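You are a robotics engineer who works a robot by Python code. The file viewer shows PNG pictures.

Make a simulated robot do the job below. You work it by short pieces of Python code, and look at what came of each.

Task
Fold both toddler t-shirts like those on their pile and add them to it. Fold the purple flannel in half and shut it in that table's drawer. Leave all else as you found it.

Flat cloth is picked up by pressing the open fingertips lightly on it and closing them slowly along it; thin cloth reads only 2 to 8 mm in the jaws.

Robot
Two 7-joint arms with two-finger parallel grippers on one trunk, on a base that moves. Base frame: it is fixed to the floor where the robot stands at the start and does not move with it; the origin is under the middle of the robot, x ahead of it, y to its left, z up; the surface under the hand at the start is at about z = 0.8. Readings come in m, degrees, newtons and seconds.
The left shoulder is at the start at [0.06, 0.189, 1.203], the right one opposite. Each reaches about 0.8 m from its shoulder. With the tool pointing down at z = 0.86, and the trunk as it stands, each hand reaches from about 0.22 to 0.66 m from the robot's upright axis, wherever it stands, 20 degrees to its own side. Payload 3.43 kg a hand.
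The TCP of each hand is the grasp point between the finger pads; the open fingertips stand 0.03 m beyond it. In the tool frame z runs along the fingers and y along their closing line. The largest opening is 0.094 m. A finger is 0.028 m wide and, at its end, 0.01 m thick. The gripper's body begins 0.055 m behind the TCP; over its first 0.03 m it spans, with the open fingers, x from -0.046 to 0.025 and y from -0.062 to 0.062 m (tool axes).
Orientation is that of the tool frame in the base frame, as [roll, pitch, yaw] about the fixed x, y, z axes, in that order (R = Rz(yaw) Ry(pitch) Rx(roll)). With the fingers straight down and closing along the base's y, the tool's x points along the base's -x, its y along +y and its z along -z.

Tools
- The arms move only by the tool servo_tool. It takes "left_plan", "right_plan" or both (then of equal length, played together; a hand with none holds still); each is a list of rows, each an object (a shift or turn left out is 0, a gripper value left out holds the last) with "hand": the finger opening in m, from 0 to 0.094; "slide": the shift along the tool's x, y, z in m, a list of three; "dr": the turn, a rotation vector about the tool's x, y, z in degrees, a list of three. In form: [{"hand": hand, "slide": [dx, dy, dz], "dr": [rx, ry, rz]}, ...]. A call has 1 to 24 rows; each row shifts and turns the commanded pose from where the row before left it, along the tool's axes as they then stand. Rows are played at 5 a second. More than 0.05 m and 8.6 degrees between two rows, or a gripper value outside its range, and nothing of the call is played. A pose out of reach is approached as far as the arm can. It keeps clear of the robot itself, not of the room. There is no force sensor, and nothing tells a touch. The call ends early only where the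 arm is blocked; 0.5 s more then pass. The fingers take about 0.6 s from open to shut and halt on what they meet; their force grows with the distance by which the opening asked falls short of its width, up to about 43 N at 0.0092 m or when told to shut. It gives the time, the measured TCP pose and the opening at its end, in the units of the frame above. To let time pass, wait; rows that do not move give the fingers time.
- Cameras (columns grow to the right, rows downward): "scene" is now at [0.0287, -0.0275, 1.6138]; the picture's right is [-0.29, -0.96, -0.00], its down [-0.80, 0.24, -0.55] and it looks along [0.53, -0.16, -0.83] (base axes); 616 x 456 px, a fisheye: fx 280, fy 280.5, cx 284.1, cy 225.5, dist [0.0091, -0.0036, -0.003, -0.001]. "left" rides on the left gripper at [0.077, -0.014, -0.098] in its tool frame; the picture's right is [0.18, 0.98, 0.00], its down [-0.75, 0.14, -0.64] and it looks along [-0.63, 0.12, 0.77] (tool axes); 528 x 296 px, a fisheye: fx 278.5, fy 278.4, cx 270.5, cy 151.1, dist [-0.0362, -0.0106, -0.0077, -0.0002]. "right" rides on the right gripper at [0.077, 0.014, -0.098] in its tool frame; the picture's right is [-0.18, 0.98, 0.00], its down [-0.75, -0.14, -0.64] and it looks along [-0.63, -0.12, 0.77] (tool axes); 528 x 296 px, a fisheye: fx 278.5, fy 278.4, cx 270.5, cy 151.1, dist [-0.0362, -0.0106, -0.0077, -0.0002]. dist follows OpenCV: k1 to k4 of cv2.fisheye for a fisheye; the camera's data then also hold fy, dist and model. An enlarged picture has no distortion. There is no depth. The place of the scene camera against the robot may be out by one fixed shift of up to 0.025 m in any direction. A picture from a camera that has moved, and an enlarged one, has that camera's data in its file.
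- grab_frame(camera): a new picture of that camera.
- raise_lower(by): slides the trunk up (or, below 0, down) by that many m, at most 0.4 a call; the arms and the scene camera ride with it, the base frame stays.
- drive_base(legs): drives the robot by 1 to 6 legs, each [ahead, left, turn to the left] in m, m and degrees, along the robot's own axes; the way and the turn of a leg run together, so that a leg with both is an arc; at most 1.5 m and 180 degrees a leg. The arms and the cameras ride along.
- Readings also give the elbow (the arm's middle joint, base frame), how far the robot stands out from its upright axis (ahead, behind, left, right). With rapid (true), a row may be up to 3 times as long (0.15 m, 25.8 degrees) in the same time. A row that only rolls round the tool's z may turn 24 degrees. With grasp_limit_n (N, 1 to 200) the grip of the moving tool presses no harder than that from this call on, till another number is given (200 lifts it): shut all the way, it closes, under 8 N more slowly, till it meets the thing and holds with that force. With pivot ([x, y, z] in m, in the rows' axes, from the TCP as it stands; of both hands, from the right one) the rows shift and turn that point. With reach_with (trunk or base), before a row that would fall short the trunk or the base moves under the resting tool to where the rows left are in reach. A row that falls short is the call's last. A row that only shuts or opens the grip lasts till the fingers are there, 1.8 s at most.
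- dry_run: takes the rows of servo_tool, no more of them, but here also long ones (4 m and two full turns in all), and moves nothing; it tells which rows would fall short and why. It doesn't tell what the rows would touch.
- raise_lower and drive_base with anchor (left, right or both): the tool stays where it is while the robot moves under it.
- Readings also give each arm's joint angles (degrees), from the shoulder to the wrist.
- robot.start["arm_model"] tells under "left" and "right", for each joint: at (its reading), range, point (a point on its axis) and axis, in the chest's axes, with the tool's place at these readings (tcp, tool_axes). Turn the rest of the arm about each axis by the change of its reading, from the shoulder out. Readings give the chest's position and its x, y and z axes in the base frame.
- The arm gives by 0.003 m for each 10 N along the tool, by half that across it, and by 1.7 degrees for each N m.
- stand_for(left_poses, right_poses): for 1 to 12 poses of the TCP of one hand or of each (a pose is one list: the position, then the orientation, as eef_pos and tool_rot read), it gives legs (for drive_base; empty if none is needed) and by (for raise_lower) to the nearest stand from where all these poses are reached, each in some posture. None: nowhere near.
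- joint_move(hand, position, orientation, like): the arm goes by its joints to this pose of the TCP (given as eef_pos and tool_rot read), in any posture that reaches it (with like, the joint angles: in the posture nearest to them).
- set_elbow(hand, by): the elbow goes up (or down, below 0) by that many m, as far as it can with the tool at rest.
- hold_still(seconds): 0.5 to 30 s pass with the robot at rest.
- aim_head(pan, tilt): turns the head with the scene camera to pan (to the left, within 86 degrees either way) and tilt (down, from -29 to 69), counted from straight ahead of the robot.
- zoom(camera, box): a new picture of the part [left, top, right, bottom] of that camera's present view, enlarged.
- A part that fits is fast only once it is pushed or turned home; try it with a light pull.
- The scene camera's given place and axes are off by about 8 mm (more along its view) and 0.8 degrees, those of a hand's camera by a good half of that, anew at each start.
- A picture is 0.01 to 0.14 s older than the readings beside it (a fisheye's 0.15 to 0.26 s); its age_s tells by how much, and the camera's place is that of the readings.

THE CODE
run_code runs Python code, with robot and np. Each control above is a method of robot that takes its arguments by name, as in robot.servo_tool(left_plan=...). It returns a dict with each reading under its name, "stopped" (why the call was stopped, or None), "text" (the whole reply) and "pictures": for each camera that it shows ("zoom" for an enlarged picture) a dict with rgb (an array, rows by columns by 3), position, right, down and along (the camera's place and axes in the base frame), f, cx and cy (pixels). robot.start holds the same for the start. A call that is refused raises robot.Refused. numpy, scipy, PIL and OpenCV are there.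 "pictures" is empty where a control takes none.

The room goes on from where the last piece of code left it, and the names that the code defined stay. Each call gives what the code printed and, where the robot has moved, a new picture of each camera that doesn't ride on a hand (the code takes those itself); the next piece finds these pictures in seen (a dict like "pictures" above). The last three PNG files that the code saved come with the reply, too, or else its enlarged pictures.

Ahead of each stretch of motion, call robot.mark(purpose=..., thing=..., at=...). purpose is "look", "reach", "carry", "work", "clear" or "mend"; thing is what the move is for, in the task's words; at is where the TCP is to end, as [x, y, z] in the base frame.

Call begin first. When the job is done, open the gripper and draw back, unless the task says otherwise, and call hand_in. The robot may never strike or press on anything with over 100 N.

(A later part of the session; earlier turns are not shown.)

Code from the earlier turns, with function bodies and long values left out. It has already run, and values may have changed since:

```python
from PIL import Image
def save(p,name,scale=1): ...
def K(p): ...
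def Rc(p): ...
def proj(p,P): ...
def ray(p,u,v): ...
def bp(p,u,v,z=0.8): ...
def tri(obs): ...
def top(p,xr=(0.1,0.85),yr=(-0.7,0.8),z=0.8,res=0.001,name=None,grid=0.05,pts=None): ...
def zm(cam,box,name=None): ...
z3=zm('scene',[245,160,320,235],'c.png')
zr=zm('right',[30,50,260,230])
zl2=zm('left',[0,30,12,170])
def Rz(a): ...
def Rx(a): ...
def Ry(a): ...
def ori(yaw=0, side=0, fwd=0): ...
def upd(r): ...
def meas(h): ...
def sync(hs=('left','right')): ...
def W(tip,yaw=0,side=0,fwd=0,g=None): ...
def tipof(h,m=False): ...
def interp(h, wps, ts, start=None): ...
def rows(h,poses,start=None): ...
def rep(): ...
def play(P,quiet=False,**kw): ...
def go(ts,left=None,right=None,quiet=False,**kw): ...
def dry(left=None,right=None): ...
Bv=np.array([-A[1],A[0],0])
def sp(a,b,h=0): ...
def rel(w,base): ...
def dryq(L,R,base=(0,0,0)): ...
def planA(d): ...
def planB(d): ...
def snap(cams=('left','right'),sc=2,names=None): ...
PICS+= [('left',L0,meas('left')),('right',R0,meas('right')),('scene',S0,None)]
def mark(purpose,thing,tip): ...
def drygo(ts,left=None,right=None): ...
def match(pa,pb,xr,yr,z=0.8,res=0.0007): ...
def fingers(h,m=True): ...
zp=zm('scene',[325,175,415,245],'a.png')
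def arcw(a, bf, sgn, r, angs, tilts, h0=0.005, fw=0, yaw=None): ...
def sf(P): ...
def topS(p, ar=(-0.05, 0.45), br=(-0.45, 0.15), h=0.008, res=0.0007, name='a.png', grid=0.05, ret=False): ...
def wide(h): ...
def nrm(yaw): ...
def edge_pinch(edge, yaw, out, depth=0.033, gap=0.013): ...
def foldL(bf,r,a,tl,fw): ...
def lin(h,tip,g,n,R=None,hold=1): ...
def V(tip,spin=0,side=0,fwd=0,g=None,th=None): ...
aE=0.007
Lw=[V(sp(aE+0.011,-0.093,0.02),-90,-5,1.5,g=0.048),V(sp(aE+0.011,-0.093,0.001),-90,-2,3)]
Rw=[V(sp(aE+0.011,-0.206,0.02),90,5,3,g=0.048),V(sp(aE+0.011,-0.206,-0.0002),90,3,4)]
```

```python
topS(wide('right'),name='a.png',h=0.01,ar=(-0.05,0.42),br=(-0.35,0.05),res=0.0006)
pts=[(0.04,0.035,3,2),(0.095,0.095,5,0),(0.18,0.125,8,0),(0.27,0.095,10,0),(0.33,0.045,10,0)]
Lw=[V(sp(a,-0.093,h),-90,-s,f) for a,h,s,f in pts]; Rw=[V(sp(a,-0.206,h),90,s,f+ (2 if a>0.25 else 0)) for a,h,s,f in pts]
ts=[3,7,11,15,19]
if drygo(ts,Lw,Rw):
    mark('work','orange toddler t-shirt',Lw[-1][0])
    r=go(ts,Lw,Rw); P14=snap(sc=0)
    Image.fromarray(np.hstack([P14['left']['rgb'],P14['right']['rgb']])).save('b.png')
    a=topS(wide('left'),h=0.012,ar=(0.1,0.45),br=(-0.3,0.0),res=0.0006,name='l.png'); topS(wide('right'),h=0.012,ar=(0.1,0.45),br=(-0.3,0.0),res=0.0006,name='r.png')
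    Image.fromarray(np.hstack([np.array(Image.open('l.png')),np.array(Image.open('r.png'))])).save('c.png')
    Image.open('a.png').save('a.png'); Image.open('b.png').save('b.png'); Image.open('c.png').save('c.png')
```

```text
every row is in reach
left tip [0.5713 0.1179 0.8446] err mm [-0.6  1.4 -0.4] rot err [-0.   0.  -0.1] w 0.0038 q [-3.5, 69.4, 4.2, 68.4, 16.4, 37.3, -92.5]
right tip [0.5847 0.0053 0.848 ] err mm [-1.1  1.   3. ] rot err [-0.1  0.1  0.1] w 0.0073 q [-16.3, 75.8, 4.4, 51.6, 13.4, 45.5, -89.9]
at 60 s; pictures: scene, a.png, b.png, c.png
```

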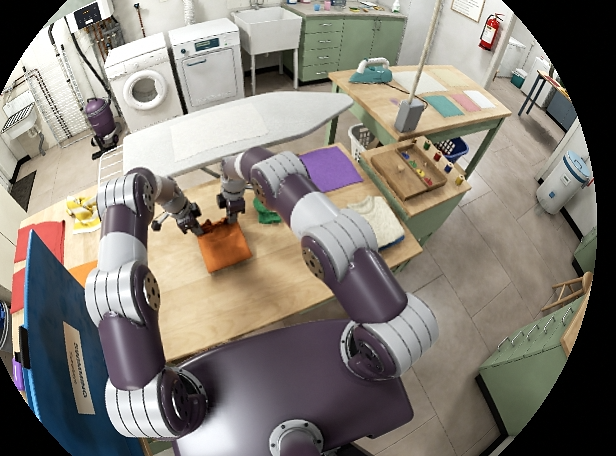

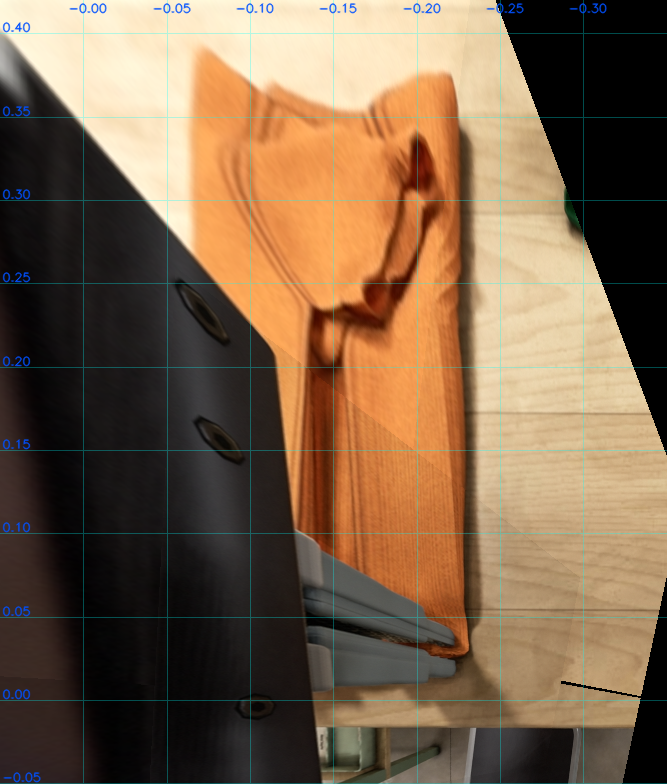

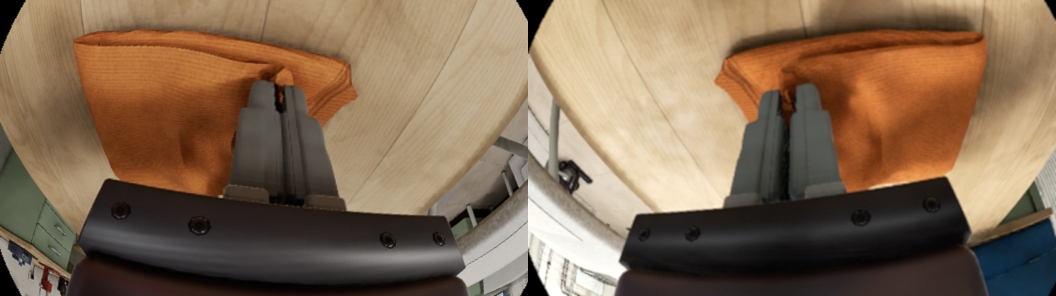

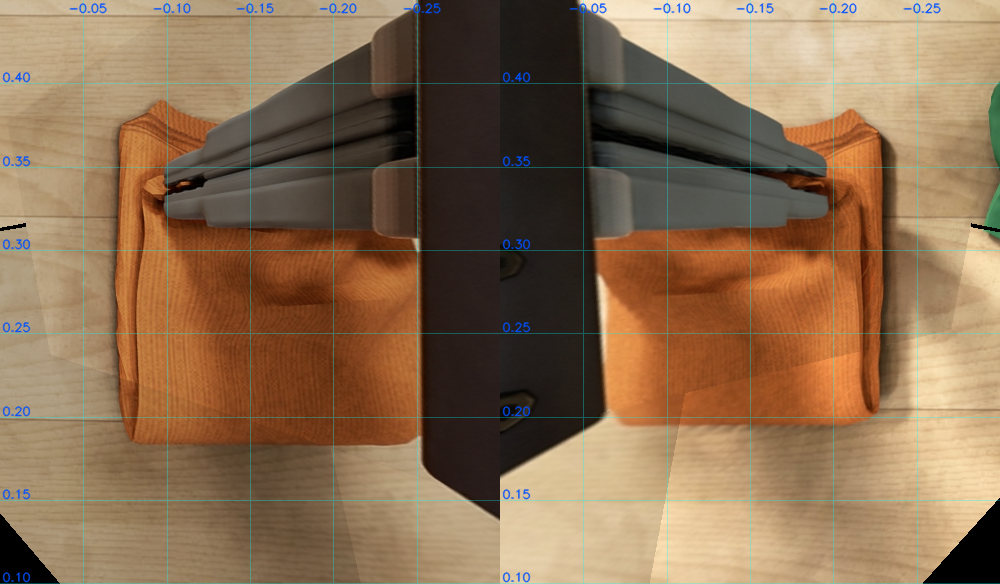

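```python
zm('scene',[180,190,265,280],'a.png');
```

```text
at 60 s; pictures: a.png
```

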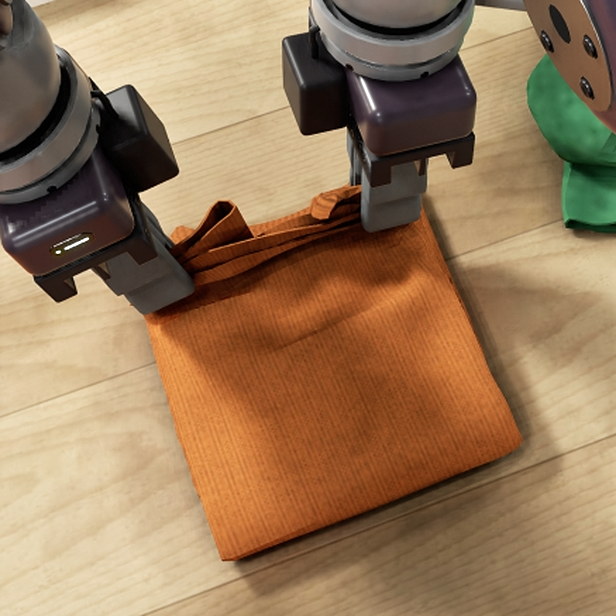

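```python
Lw=[V(sp(0.338,-0.093,0.034),-90,-10,0,g=0.004),V(sp(0.342,-0.093,0.03),-90,-10,2,g=0.024),V(sp(0.392,-0.093,0.026),-90,-8,9),V(sp(0.385,-0.07,0.075),-85,-9,9),V(sp(0.30,0.0,0.13),-60,-5,3,g=0.04)]
Rw=[V(sp(0.338,-0.206,0.032),90,10,3,g=0.006),V(sp(0.342,-0.206,0.028),90,10,5,g=0.026),V(sp(0.392,-0.206,0.024),90,8,14),V(sp(0.38,-0.21,0.07),90,9,14),V(sp(0.20,-0.16,0.07),90,0,4,g=0.06)]
ts=[1,3,8,11,18]
if drygo(ts,Lw,Rw):
    mark('work','orange toddler t-shirt',Lw[2][0])
    r=go(ts,Lw,Rw); P15=snap(sc=0)
    topS(wide('left'),h=0.018,ar=(0.1,0.45),br=(-0.3,0.0),res=0.0006,name='l.png'); topS(wide('right'),h=0.018,ar=(0.1,0.45),br=(-0.3,0.0),res=0.0006,name='r.png')
    Image.fromarray(np.hstack([np.array(Image.open('l.png')),np.array(Image.open('r.png'))])).save('c.png')
    zm('scene',[180,190,265,280],'a.png'); zm('right',[0,0,330,200],'b.png'); Image.open('c.png').save('c.png')
```

```text
every row is in reach
left tip [0.5311 0.2058 0.9288] err mm [ 0.4  0.6 -1.1] rot err [ 0.2 -0.  -0. ] w 0.0395 q [4.3, 48.5, 8.4, 88.0, 8.9, 32.2, -64.6]
right tip [0.4498 0.0345 0.8696] err mm [-1.5  0.5 -0.4] rot err [ 0.  -0.1 -0.3] w 0.0595 q [-30.6, 48.5, 20.4, 84.3, -4.3, 23.0, -62.3]
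at 64 s; pictures: scene, a.png, b.png, c.png
```

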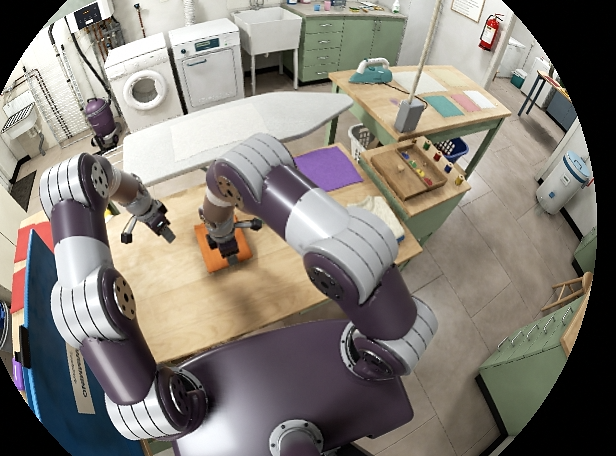

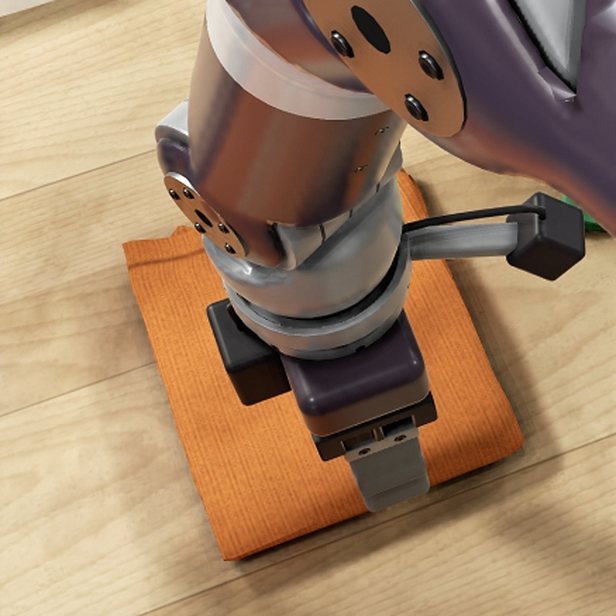

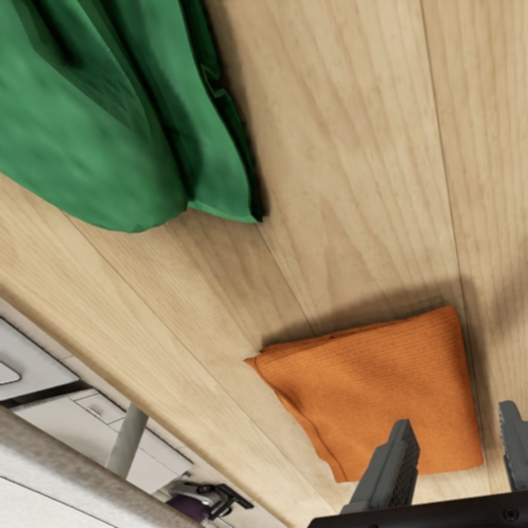

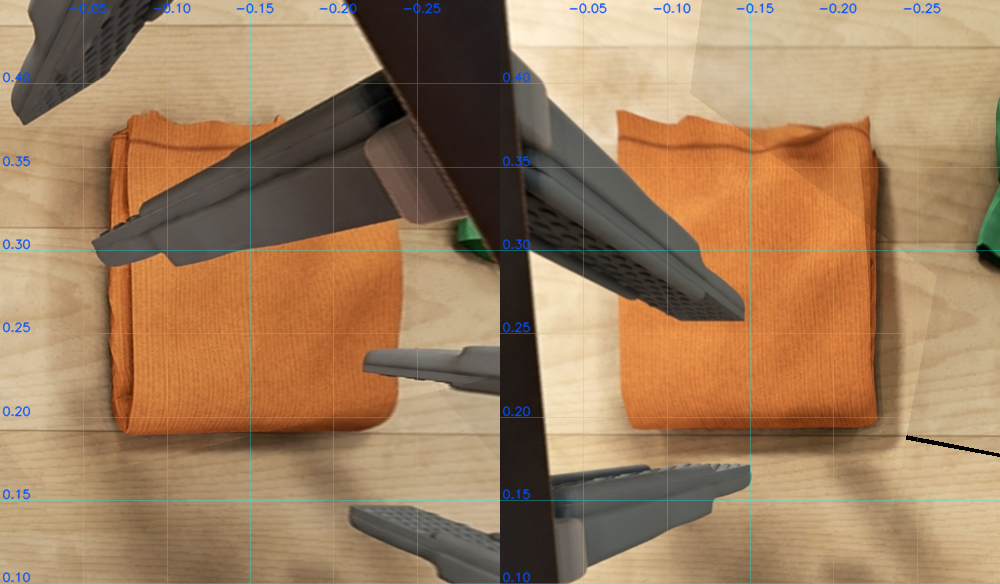

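```python
zs1=zm('scene',[180,190,265,280])
print('scene packet',sf(bp(zs1,224,560,0.81)),sf(bp(zs1,524,445,0.81)),sf(bp(zs1,123,243,0.82)))
# pile: zooms taken at t=3 (zp) and from the start poses
zr0=zr; zl0=zl2
print('neckL',[ (sf(X),np.round(e,4)) for X,e in [tri([(z3 if False else zp,148,273),(zl0,114,445)])]])
def both(ps,hs,ar,br,res,name):
    ims=[]
    for p,h in zip(ps,hs):
        topS(p,ar,br,h,res,name='tmp.png'); ims.append(np.array(Image.open('tmp.png')))
    Image.fromarray(np.hstack(ims)).save(name)
S1=[p for c,p,m in PICS if c=='scene']
both([zr0,zl0,zp],[0.037]*3,(0.0,0.3),(-0.8,-0.52),0.0007,'a.png')
zp2=zm('right',[0,0,100,100],'b.png')
```

```text
scene packet [ 0.1926 -0.0921  0.01  ] [ 0.1918 -0.2439  0.01  ] [ 0.3832 -0.0926  0.02  ]
neckL [(array([ 0.251 , -0.6402,  0.0138]), array([0.0016, 0.0016]))]
at 64 s; pictures: tmp.png, a.png, b.png
```

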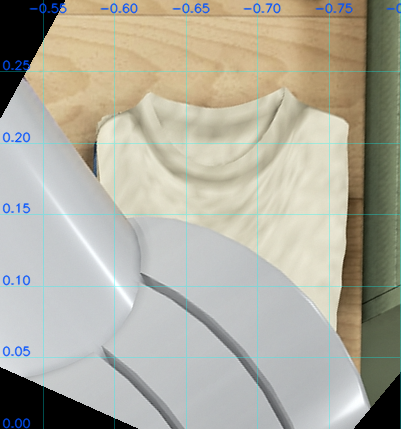

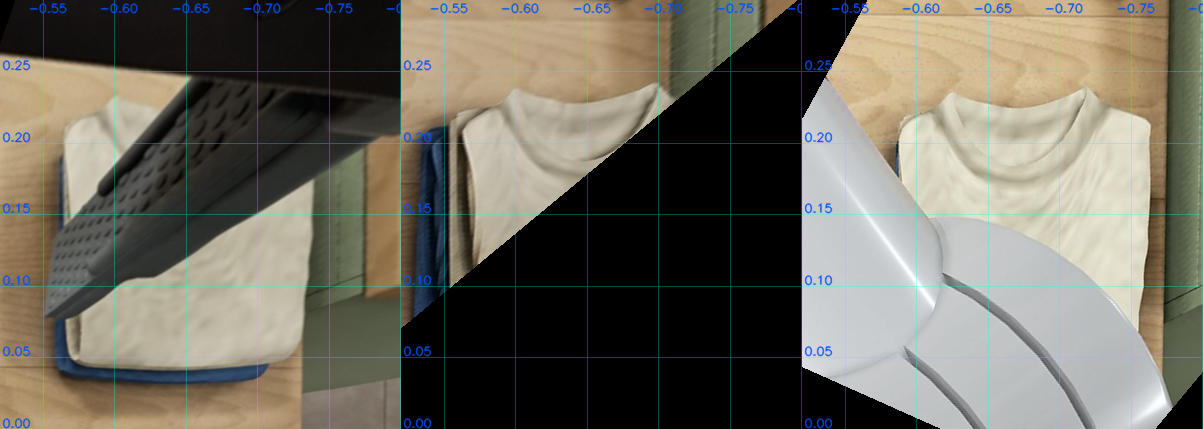

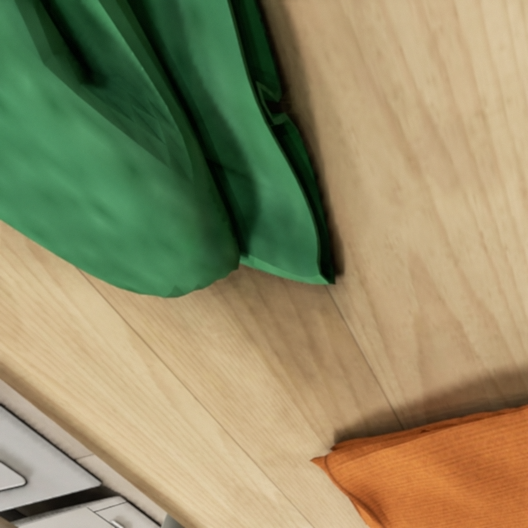

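```python
aE=0.189; bc=-0.150
Rw=[V(sp(aE+0.012,bc,0.035),90,0,5,g=0.052),V(sp(aE+0.012,bc,0.0005),90,0,5)]
mark('reach','orange toddler t-shirt',Rw[-1][0])
r=go([3,7],None,Rw); Pa=snap(('right',),sc=0)
r=play({'right':lin('right',sp(aE+0.022,bc,0.0015),0,8)}); P16=snap(('right',),sc=0)
Image.fromarray(np.hstack([Pa['right']['rgb'],P16['right']['rgb']])).save('a.png'); zm('right',[150,0,370,190],'b.png'); zm('left',[0,0,528,296],'c.png');
```

```text
left tip [0.5307 0.2054 0.9289] err mm [-0.   0.2 -1. ] rot err [ 0.2 -0.  -0.1] w 0.0395 q [4.3, 48.6, 8.4, 87.8, 8.8, 32.3, -64.6]
right tip [0.4513 0.0453 0.8079] err mm [0.2 1.2 7.4] rot err [ 0.1 -0.3 -0.2] w 0.0512 q [-32.0, 58.7, 21.7, 77.0, -7.2, 17.8, -58.1]
left tip [0.5293 0.2055 0.93  ] err mm [-1.4  0.3  0.1] rot err [ 0.2 -0.  -0.1] w 0.0395 q [4.3, 48.6, 8.3, 87.8, 8.8, 32.4, -64.5]
right tip [0.4607 0.0464 0.8062] err mm [-0.4  1.2  4.7] rot err [-0.1 -0.3  0.1] w 0.0086 q [-31.6, 60.0, 20.5, 75.1, -6.6, 19.7, -59.5]
at 68 s; pictures: scene, a.png, b.png, c.png
```

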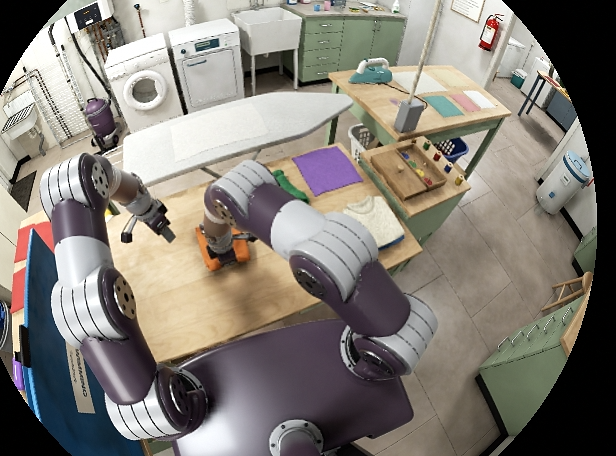

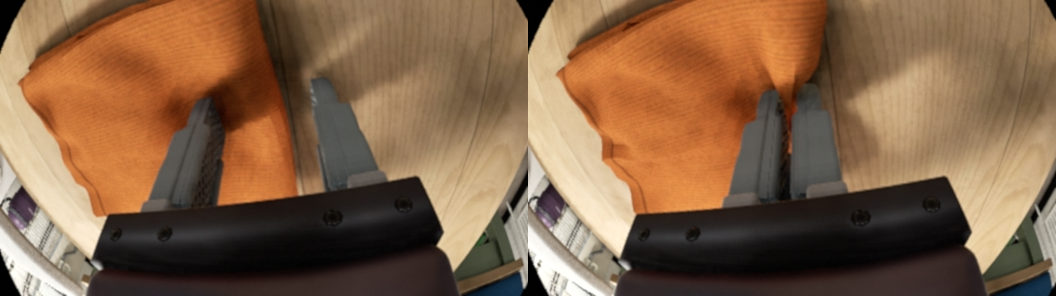

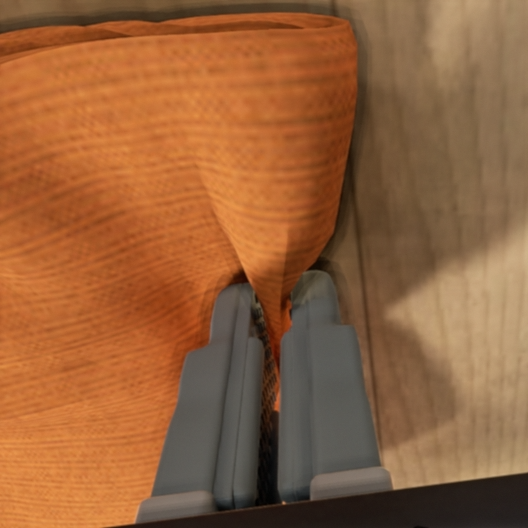

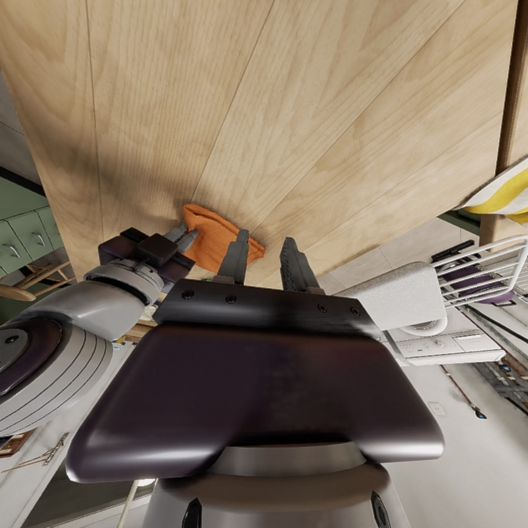

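```python
Rw=[V(sp(0.218,bc,0.07),90,0,3),V(sp(0.235,bc-0.005,0.16),90,0,0),V(sp(0.235,bc-0.04,0.215),80,0,0)]
Rw2=[V(sp(0.2,-0.40,0.235),0,0,0),V(sp(0.195,-0.60,0.235),-75,0,8),V(sp(0.195,-0.651,0.23),-90,0,15)]
print(dryq(None,Rw+Rw2+[V(sp(0.18,-0.651,0.18),-90,0,25),V(sp(0.12,-0.651,0.14),-90,0,38),V(sp(0.075,-0.651,0.06),-90,0,50)]))
if drygo([4,8,11],None,Rw):
    mark('carry','orange toddler t-shirt',sp(0.075,-0.651,0.06))
    r=go([4,8,11],None,Rw); P17=snap(sc=2); zm('scene',[180,170,300,290],'a.png')
```

```text
every row is in reach
every row is in reach
left tip [0.5307 0.2055 0.9299] err mm [ 0.1  0.3 -0. ] rot err [ 0.1  0.1 -0.1] w 0.0395 q [4.3, 48.4, 8.4, 88.0, 8.9, 32.2, -64.6]
right tip [0.4905 0.0087 1.0161] err mm [0.8 0.2 1.1] rot err [-0.  -0.   0.1] w 0.0079 q [-24.6, 38.5, 11.1, 81.1, 0.0, 49.2, -62.6]
at 72 s; pictures: scene, left.png, right.png, a.png
```

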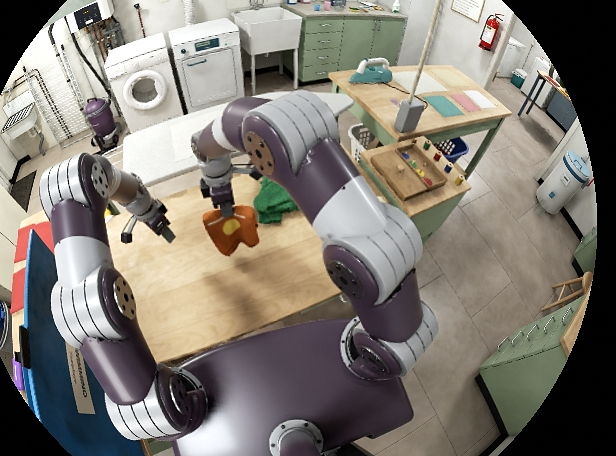

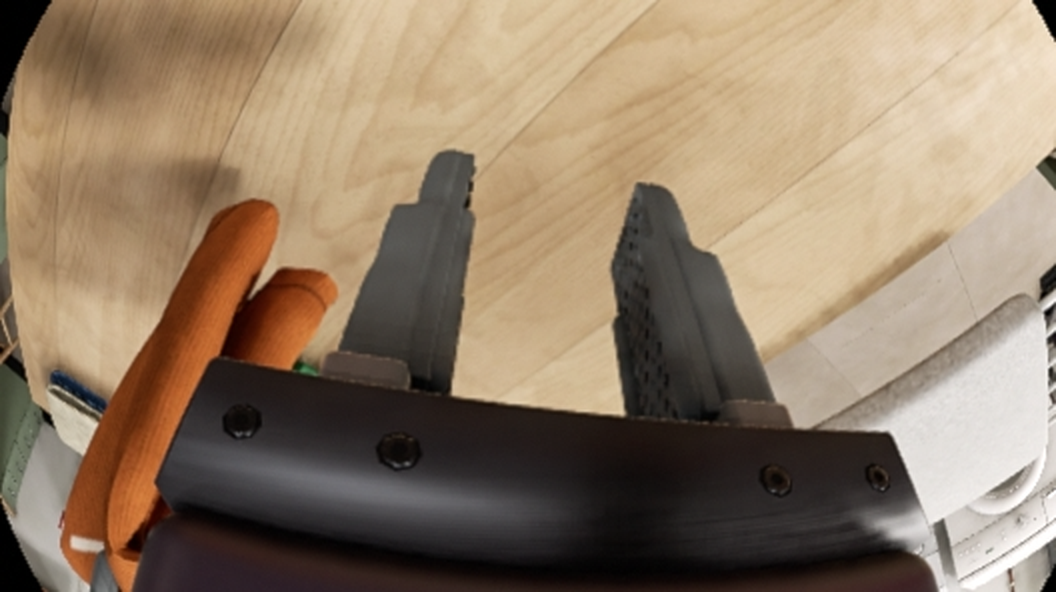

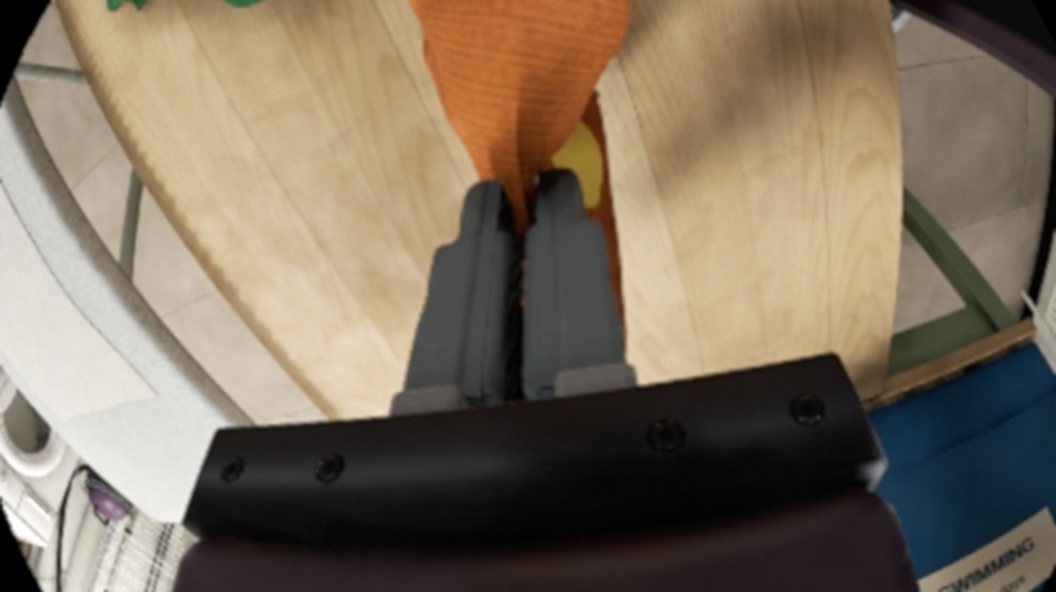

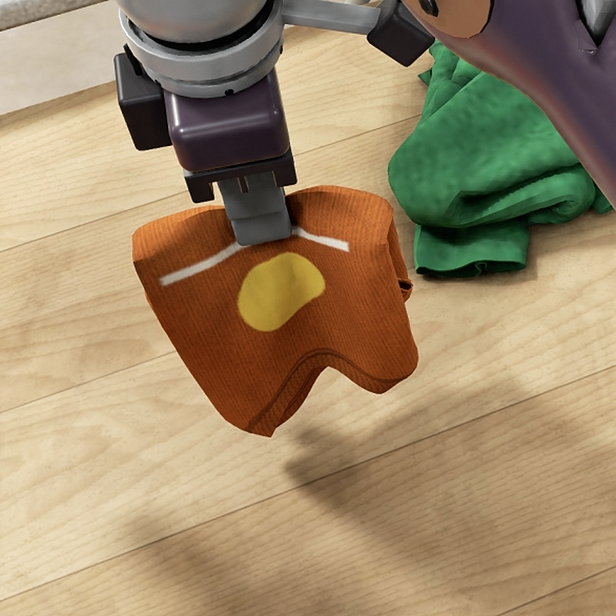

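```python
Rw=[V(sp(0.2,-0.40,0.24),0,0,0),V(sp(0.17,-0.62,0.24),-65,0,12),V(sp(0.15,-0.651,0.225),-90,0,35)]
ts=[10,19,24]
if drygo(ts,None,Rw):
    r=go(ts,None,Rw); P18=snap(('right',),sc=2); zm('scene',[320,150,440,270],'a.png'); zm('right',[100,0,440,200],'b.png')
```

```text
every row is in reach
left tip [0.5299 0.2042 0.9294] err mm [-0.7 -1.  -0.5] rot err [ 0.2  0.1 -0.1] w 0.0395 q [4.3, 48.5, 8.4, 87.9, 8.8, 32.3, -64.6]
right tip [ 0.4617 -0.4623  1.0264] err mm [-0.5 -2.9  1.4] rot err [-0.   0.2  0.2] w 0.007 q [47.3, 24.5, 25.7, 94.9, 67.0, 30.3, -22.9]
at 78 s; pictures: scene, right.png, a.png, b.png
```

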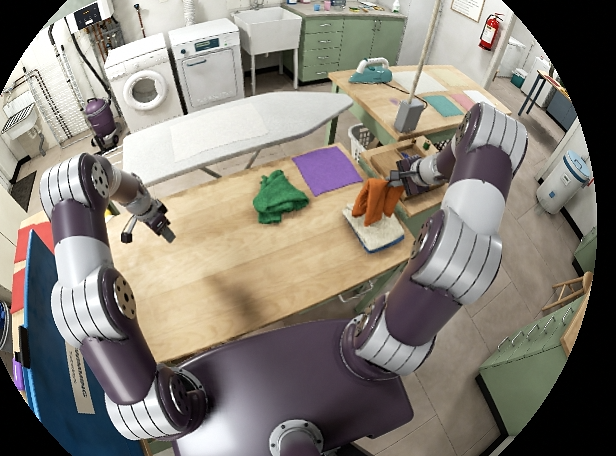

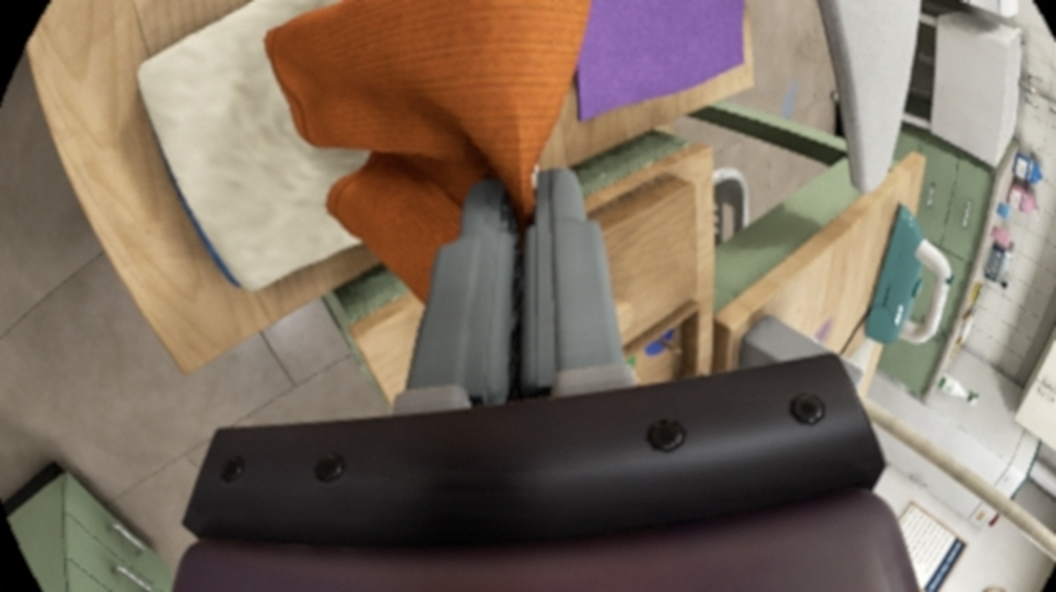

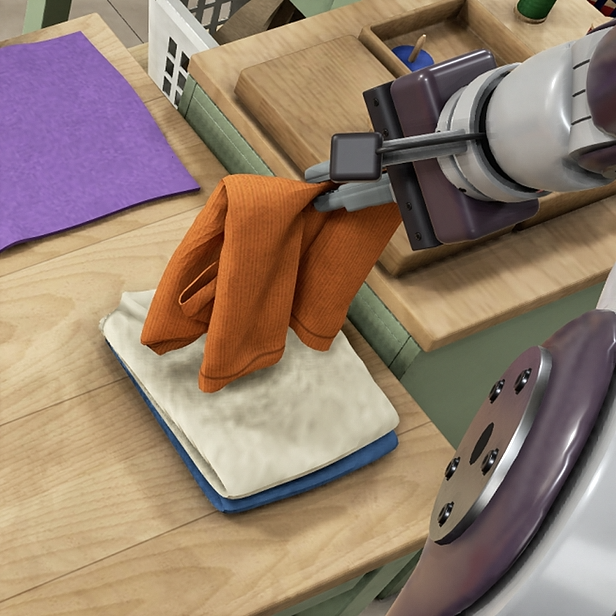

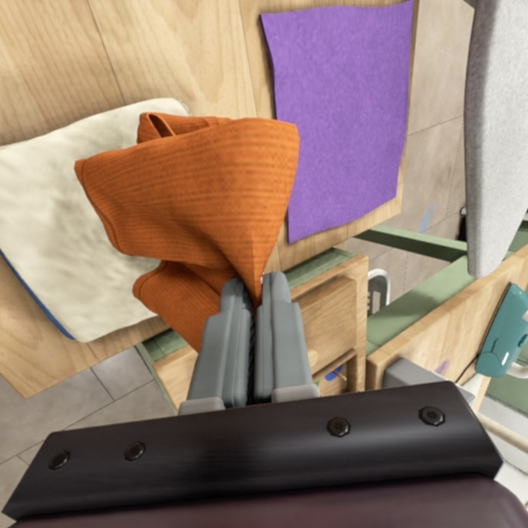

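```python
SOFF=0.018*Bv
def fixS(p):
    q=dict(p); q['position']=np.array(p['position'])+SOFF; return q
za=fixS(zm('scene',[320,150,440,270])); zb=zm('right',[100,0,440,200])
for nm,a,b in [('hemL',(203,391),(77,161)),('hemLm',(282,357),(118,252)),('hemR',(328,349),(135,290)),('collarL',(143,342),(143,116)),('foldL',(226,176),(296,125)),('pile nearR',(398,420),(75,340)),('pile neckL',(123,292),(190,108))]:
    X,e=tri([(za,*a),(zb,*b)]); print(nm,sf(X),np.round(e,4))
print(sf(tipof('right',True)))
print('pile',[sf(bp(za,*uv,0.835)) for uv in [(228,497),(398,420),(100,322),(123,292)]], [sf(bp(za,*uv,0.812)) for uv in [(222,512),(398,440)]])
```

```text
hemL [ 0.1164 -0.5923  0.0667] [0.0028 0.0028]
hemLm [ 0.1118 -0.6525  0.0807] [0.004 0.004]
hemR [ 0.1095 -0.6916  0.0711] [0.0073 0.0073]
collarL [ 0.1712 -0.5766  0.067 ] [0.001 0.001]
foldL [ 0.1594 -0.5868  0.2519] [0.0013 0.0013]
pile nearR [ 0.0469 -0.7258  0.0363] [0.0056 0.0056]
pile neckL [ 0.2032 -0.5773  0.0856] [0.003 0.003]
[ 0.149  -0.6538  0.2264]
pile [array([ 0.0429, -0.5778,  0.035 ]), array([ 0.0459, -0.733 ,  0.035 ]), array([ 0.2181, -0.5743,  0.035 ]), array([ 0.2367, -0.6071,  0.035 ])] [array([ 0.0421, -0.5792,  0.012 ]), array([ 0.0392, -0.7386,  0.012 ])]
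at 78 s; pictures: 255_zoom.png, 256_zoom.png
```

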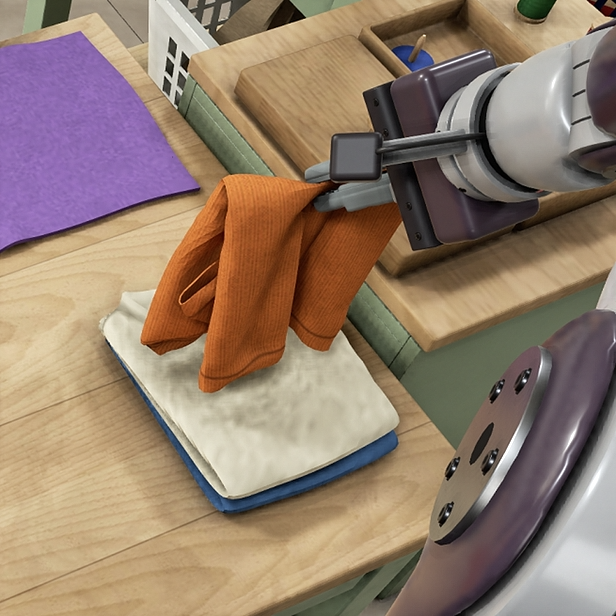

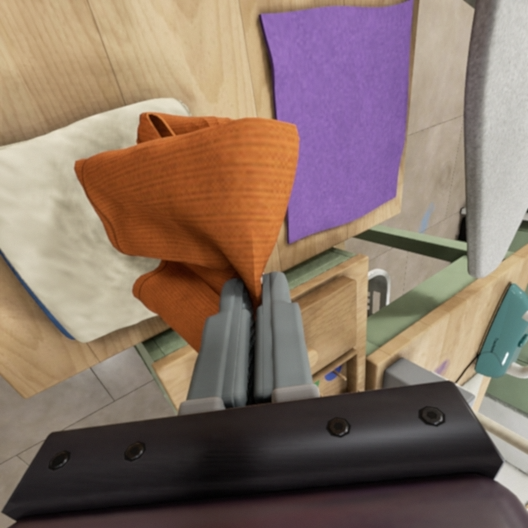

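```python
bP=-0.652
Rw=[V(sp(0.225,bP,0.215),-90,0,35),V(sp(0.252,bP,0.193),-90,0,35),V(sp(0.215,bP,0.186),-90,0,37),V(sp(0.16,bP,0.172),-90,0,41),V(sp(0.105,bP,0.135),-90,0,46)]
ts=[4,7,10,13,17]
if drygo(ts,None,Rw):
    r=go(ts,None,Rw); P19=snap(('right',),sc=0); zm('scene',[320,160,430,270],'a.png'); zm('right',[100,0,440,200],'b.png')
```

```text
every row is in reach
left tip [0.53   0.2041 0.9293] err mm [-0.6 -1.1 -0.6] rot err [ 0.2  0.1 -0.2] w 0.0395 q [4.3, 48.6, 8.4, 87.8, 8.8, 32.3, -64.6]
right tip [ 0.4174 -0.4665  0.9363] err mm [-0.4 -0.5  1.4] rot err [-0.   0.1 -0. ] w 0.0049 q [57.7, 25.6, 52.4, 83.0, 95.8, 40.8, -63.4]
at 83 s; pictures: scene, a.png, b.png
```

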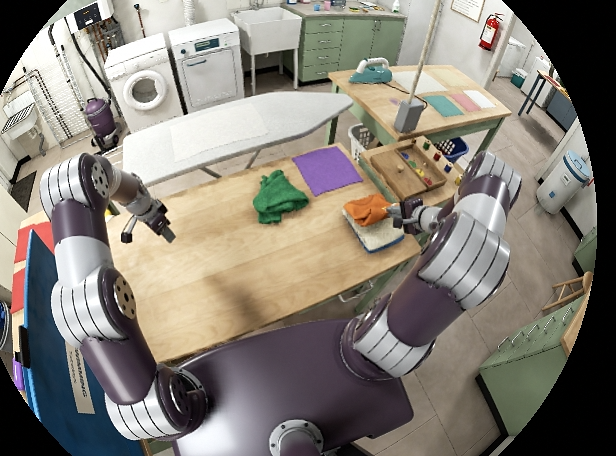

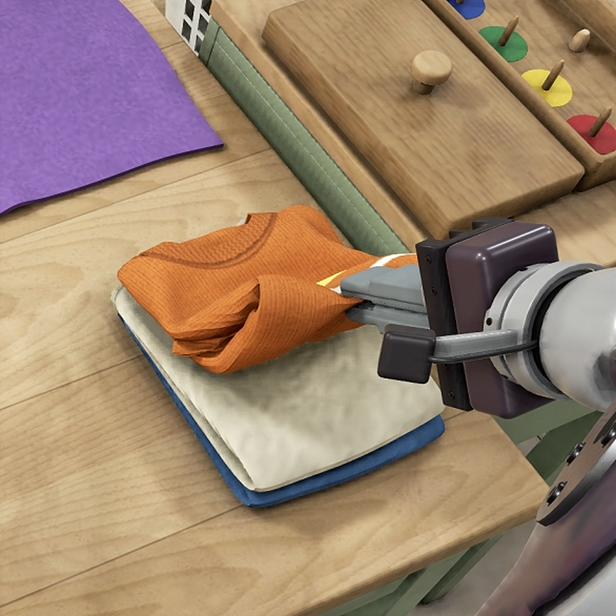

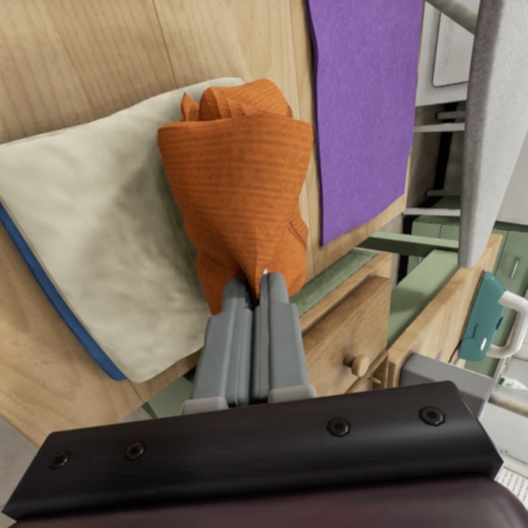

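```python
Rw=[V(sp(0.078,bP,0.10),-90,0,48),V(sp(0.066,bP,0.062),-90,0,50)]
ts=[4,8]
if drygo(ts,None,Rw):
    r=go(ts,None,Rw); P20=snap(('right',),sc=0); zm('scene',[325,175,420,270],'a.png'); zm('right',[150,0,460,160],'b.png')
```

```text
every row is in reach
left tip [0.53   0.2041 0.9293] err mm [-0.6 -1.1 -0.6] rot err [ 0.2  0.1 -0.2] w 0.0395 q [4.3, 48.1, 9.3, 87.2, 8.8, 32.5, -64.5]
right tip [ 0.3793 -0.4707  0.8629] err mm [ 0.2 -0.   0.9] rot err [0.3 0.  0.1] w 0.0048 q [65.5, 39.4, 56.0, 75.0, 99.0, 47.9, -77.4]
at 85 s; pictures: scene, a.png, b.png
```

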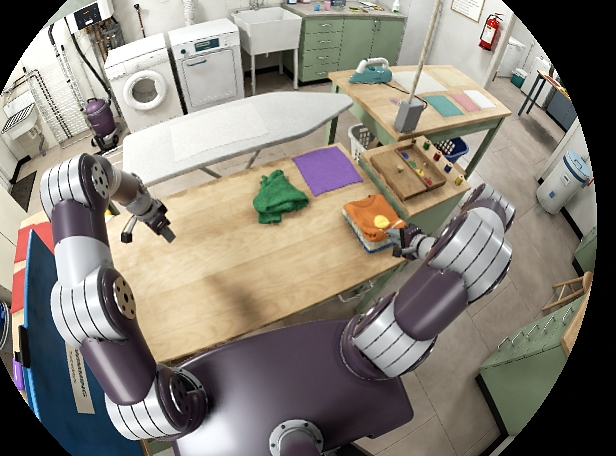

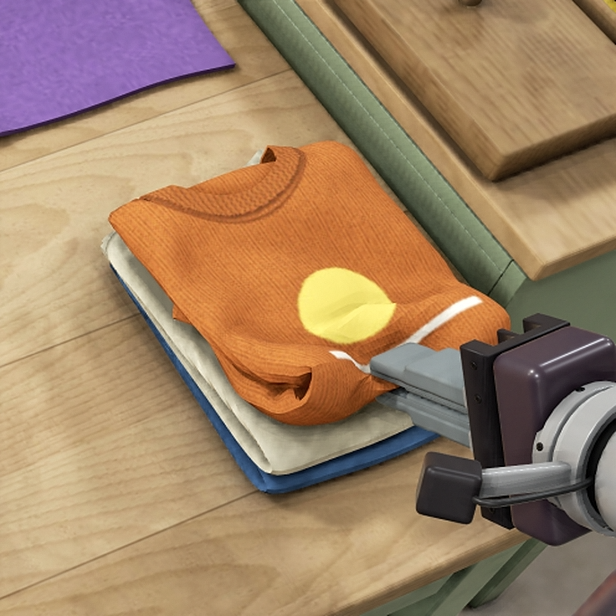

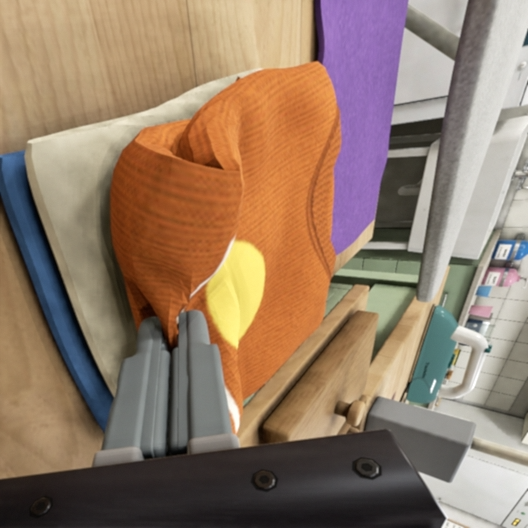

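```python
za=fixS(zm('scene',[325,175,420,270])); zb=zm('right',[150,0,460,160])
for nm,a,b in [('shoulderL',(109,215),(320,62)),('fold corner top',(311,370),(241,168)),('fold corner low',(300,402),(190,166)),('white end',(332,352),(234,238)),('cream nearL',(268,473),(27,140)),('neck front',(235,220),(308,215))]:
    X,e=tri([(za,*a),(zb,*b)]); print(nm,sf(X),np.round(e,4))
both([za,za],[0.055,0.035],(-0.02,0.3),(-0.8,-0.52),0.0005,'a.png')
```

```text
shoulderL [ 0.2197 -0.5727  0.0543] [0.0046 0.0046]
fold corner top [ 0.0603 -0.5901  0.1045] [0.0027 0.0027]
fold corner low [ 0.053 -0.585  0.092] [0.0008 0.0008]
white end [ 0.0689 -0.6108  0.0952] [0.0042 0.0042]
cream nearL [ 0.0421 -0.5728  0.0413] [0.0006 0.0006]
neck front [ 0.182  -0.635   0.0656] [0.0016 0.0016]
at 85 s; pictures: tmp.png, a.png
```

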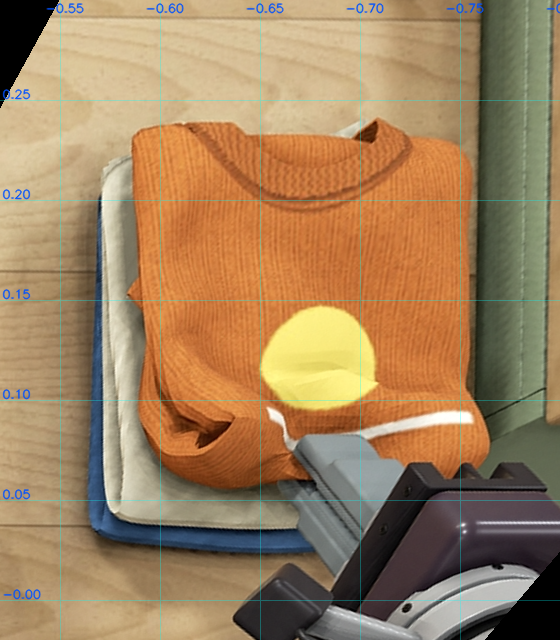

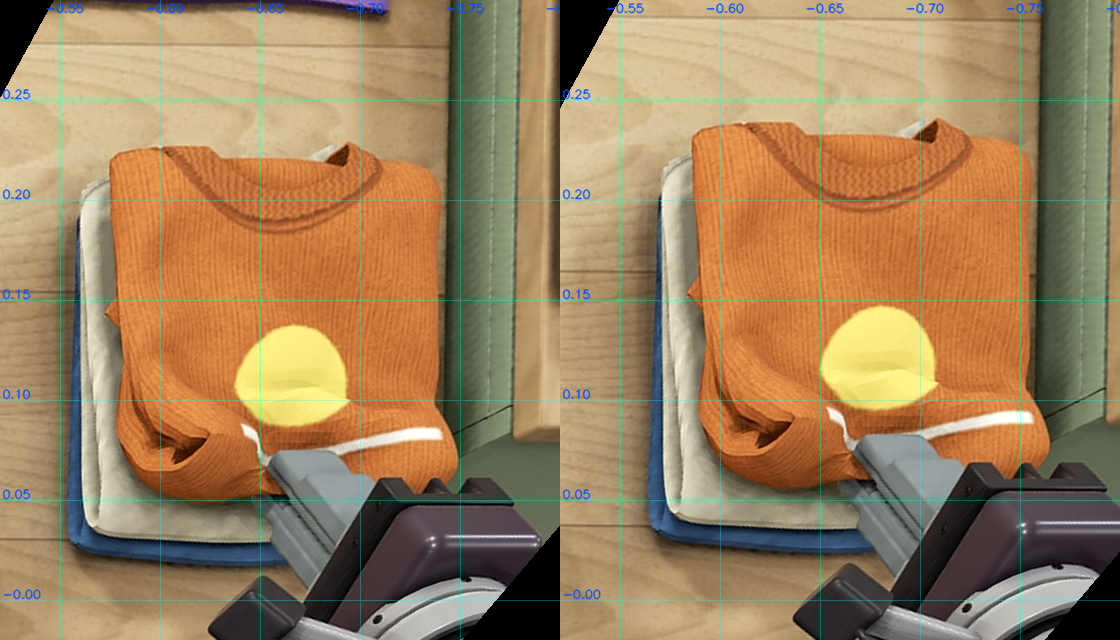

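```python
Rw=[V(sp(0.058,bP,0.062),-90,0,55),V(sp(0.055,bP,0.062),-90,0,55,g=0.028),V(sp(0.01,bP,0.068),-90,0,45),V(sp(-0.005,bP+0.04,0.13),-90,0,25,g=0.04)]
ts=[2,4,8,13]
if drygo(ts,None,Rw):
    mark('clear','orange toddler t-shirt',Rw[-1][0])
    r=go(ts,None,Rw); P21=snap(('right',),sc=0); za=fixS(zm('scene',[325,175,420,270],'a.png')); zb=zm('right',[250,0,528,200],'b.png')
```

```text
every row is in reach
left tip [0.53   0.2041 0.9294] err mm [-0.6 -1.1 -0.5] rot err [ 0.2  0.1 -0.2] w 0.0395 q [4.3, 48.1, 9.3, 87.2, 8.8, 32.5, -64.5]
right tip [ 0.3023 -0.441   0.9317] err mm [-1.3 -1.1  1.7] rot err [ 0.1  0.1 -0.1] w 0.0404 q [61.4, 16.4, 45.5, 104.2, 80.3, 23.5, -55.9]
at 88 s; pictures: scene, a.png, b.png
```

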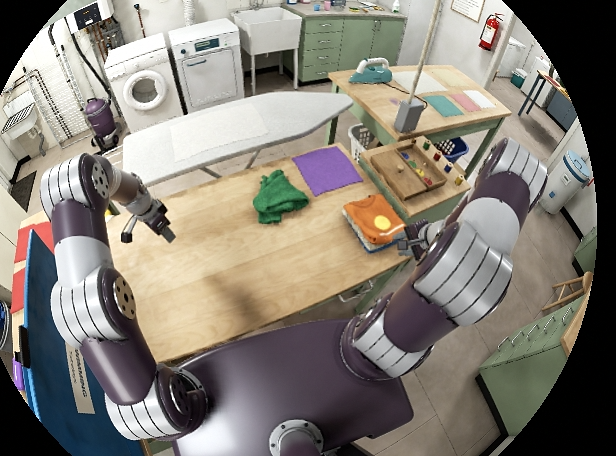

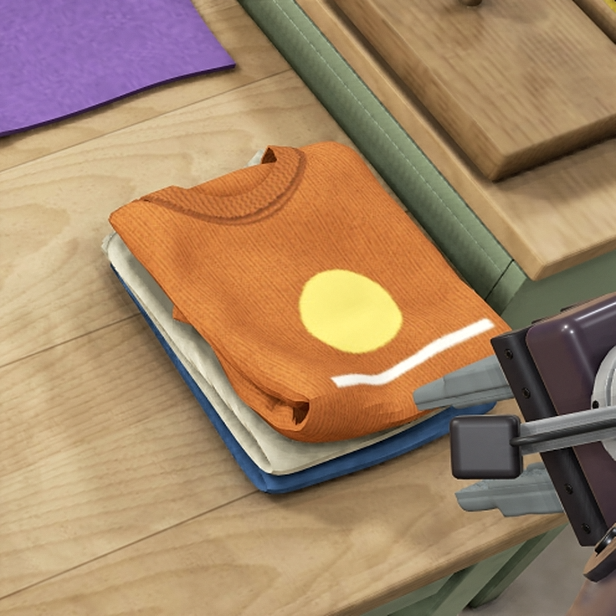

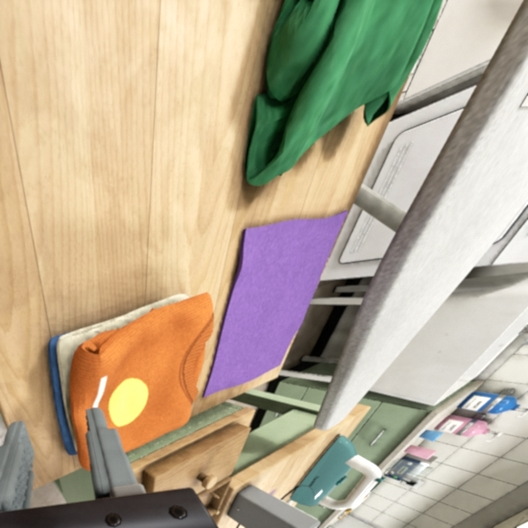

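```python
p=P21['right']; u,v=proj(p,sp(0.08,-0.59,0.06))[0]; print(u,v)
zb=zm('right',[int(u-70),max(int(v-70),0),int(u+70),int(v+70)],'b.png')
za=fixS(zm('scene',[352,212,392,252],'a.png'))
zc=zm('left',[0,170,70,230],'c.png')
```

```text
322.1907265168622 17.021609316638944
at 88 s; pictures: b.png, a.png, c.png
```

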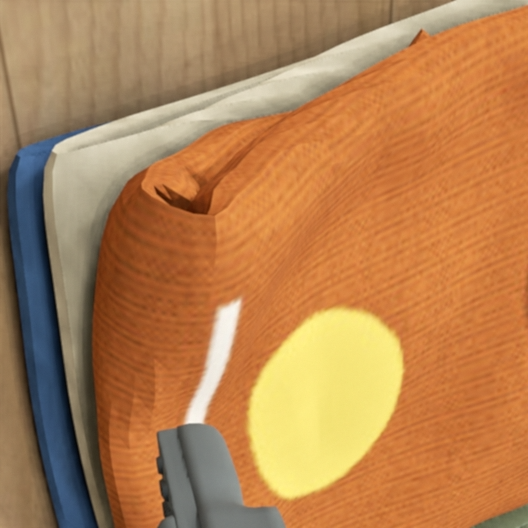

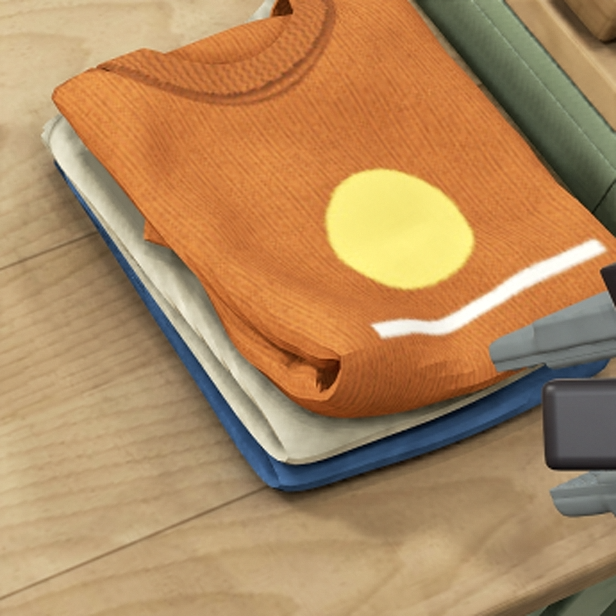

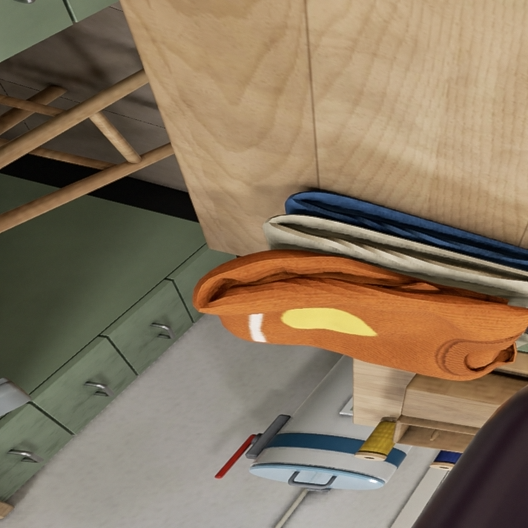

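```python
for a,b in [((340,360),(218,213)),((327,402),(143,180)),((372,328),(230,300)),((287,463),(55,148))]:
    X,e=tri([(za,*a),(zb,*b)]); print(sf(X),np.round(e,4))
Rw=[V(sp(0.065,-0.612,0.125),-90,0,10,g=0.02),V(sp(0.068,-0.61,0.095),-90,0,5),V(sp(0.06,-0.60,0.052),-90,0,5),V(sp(0.06,-0.598,0.085),-90,0,5),V(sp(0.085,-0.54,0.14),-80,0,5)]
ts=[4,6,11,14,18]
if drygo(ts,None,Rw):
    mark('mend','orange toddler t-shirt',Rw[2][0])
    r=go(ts,None,Rw); P22=snap(('right',),sc=0); za=fixS(zm('scene',[325,175,420,270],'a.png')); zb=zm('right',[170,150,400,296],'b.png'); zc=zm('left',[0,170,70,230],'c.png')
```

```text
[ 0.0442 -0.5788  0.1071] [0.0002 0.0002]
[ 0.0369 -0.5728  0.0932] [0.0001 0.0001]
[ 0.0516 -0.5992  0.1007] [0.0023 0.0023]
[ 0.039  -0.5715  0.0464] [0.001 0.001]
every row is in reach
left tip [0.5301 0.2044 0.9292] err mm [-0.5 -0.8 -0.7] rot err [ 0.2  0.1 -0.2] w 0.0395 q [4.3, 48.0, 9.3, 87.3, 8.8, 32.4, -64.5]
right tip [ 0.3832 -0.3573  0.9419] err mm [-0.9  0.2  1.9] rot err [-0.2 -0.  -0.2] w 0.0205 q [29.4, 38.9, 2.0, 121.3, 12.1, 13.7, 31.9]
at 92 s; pictures: scene, a.png, b.png, c.png
```

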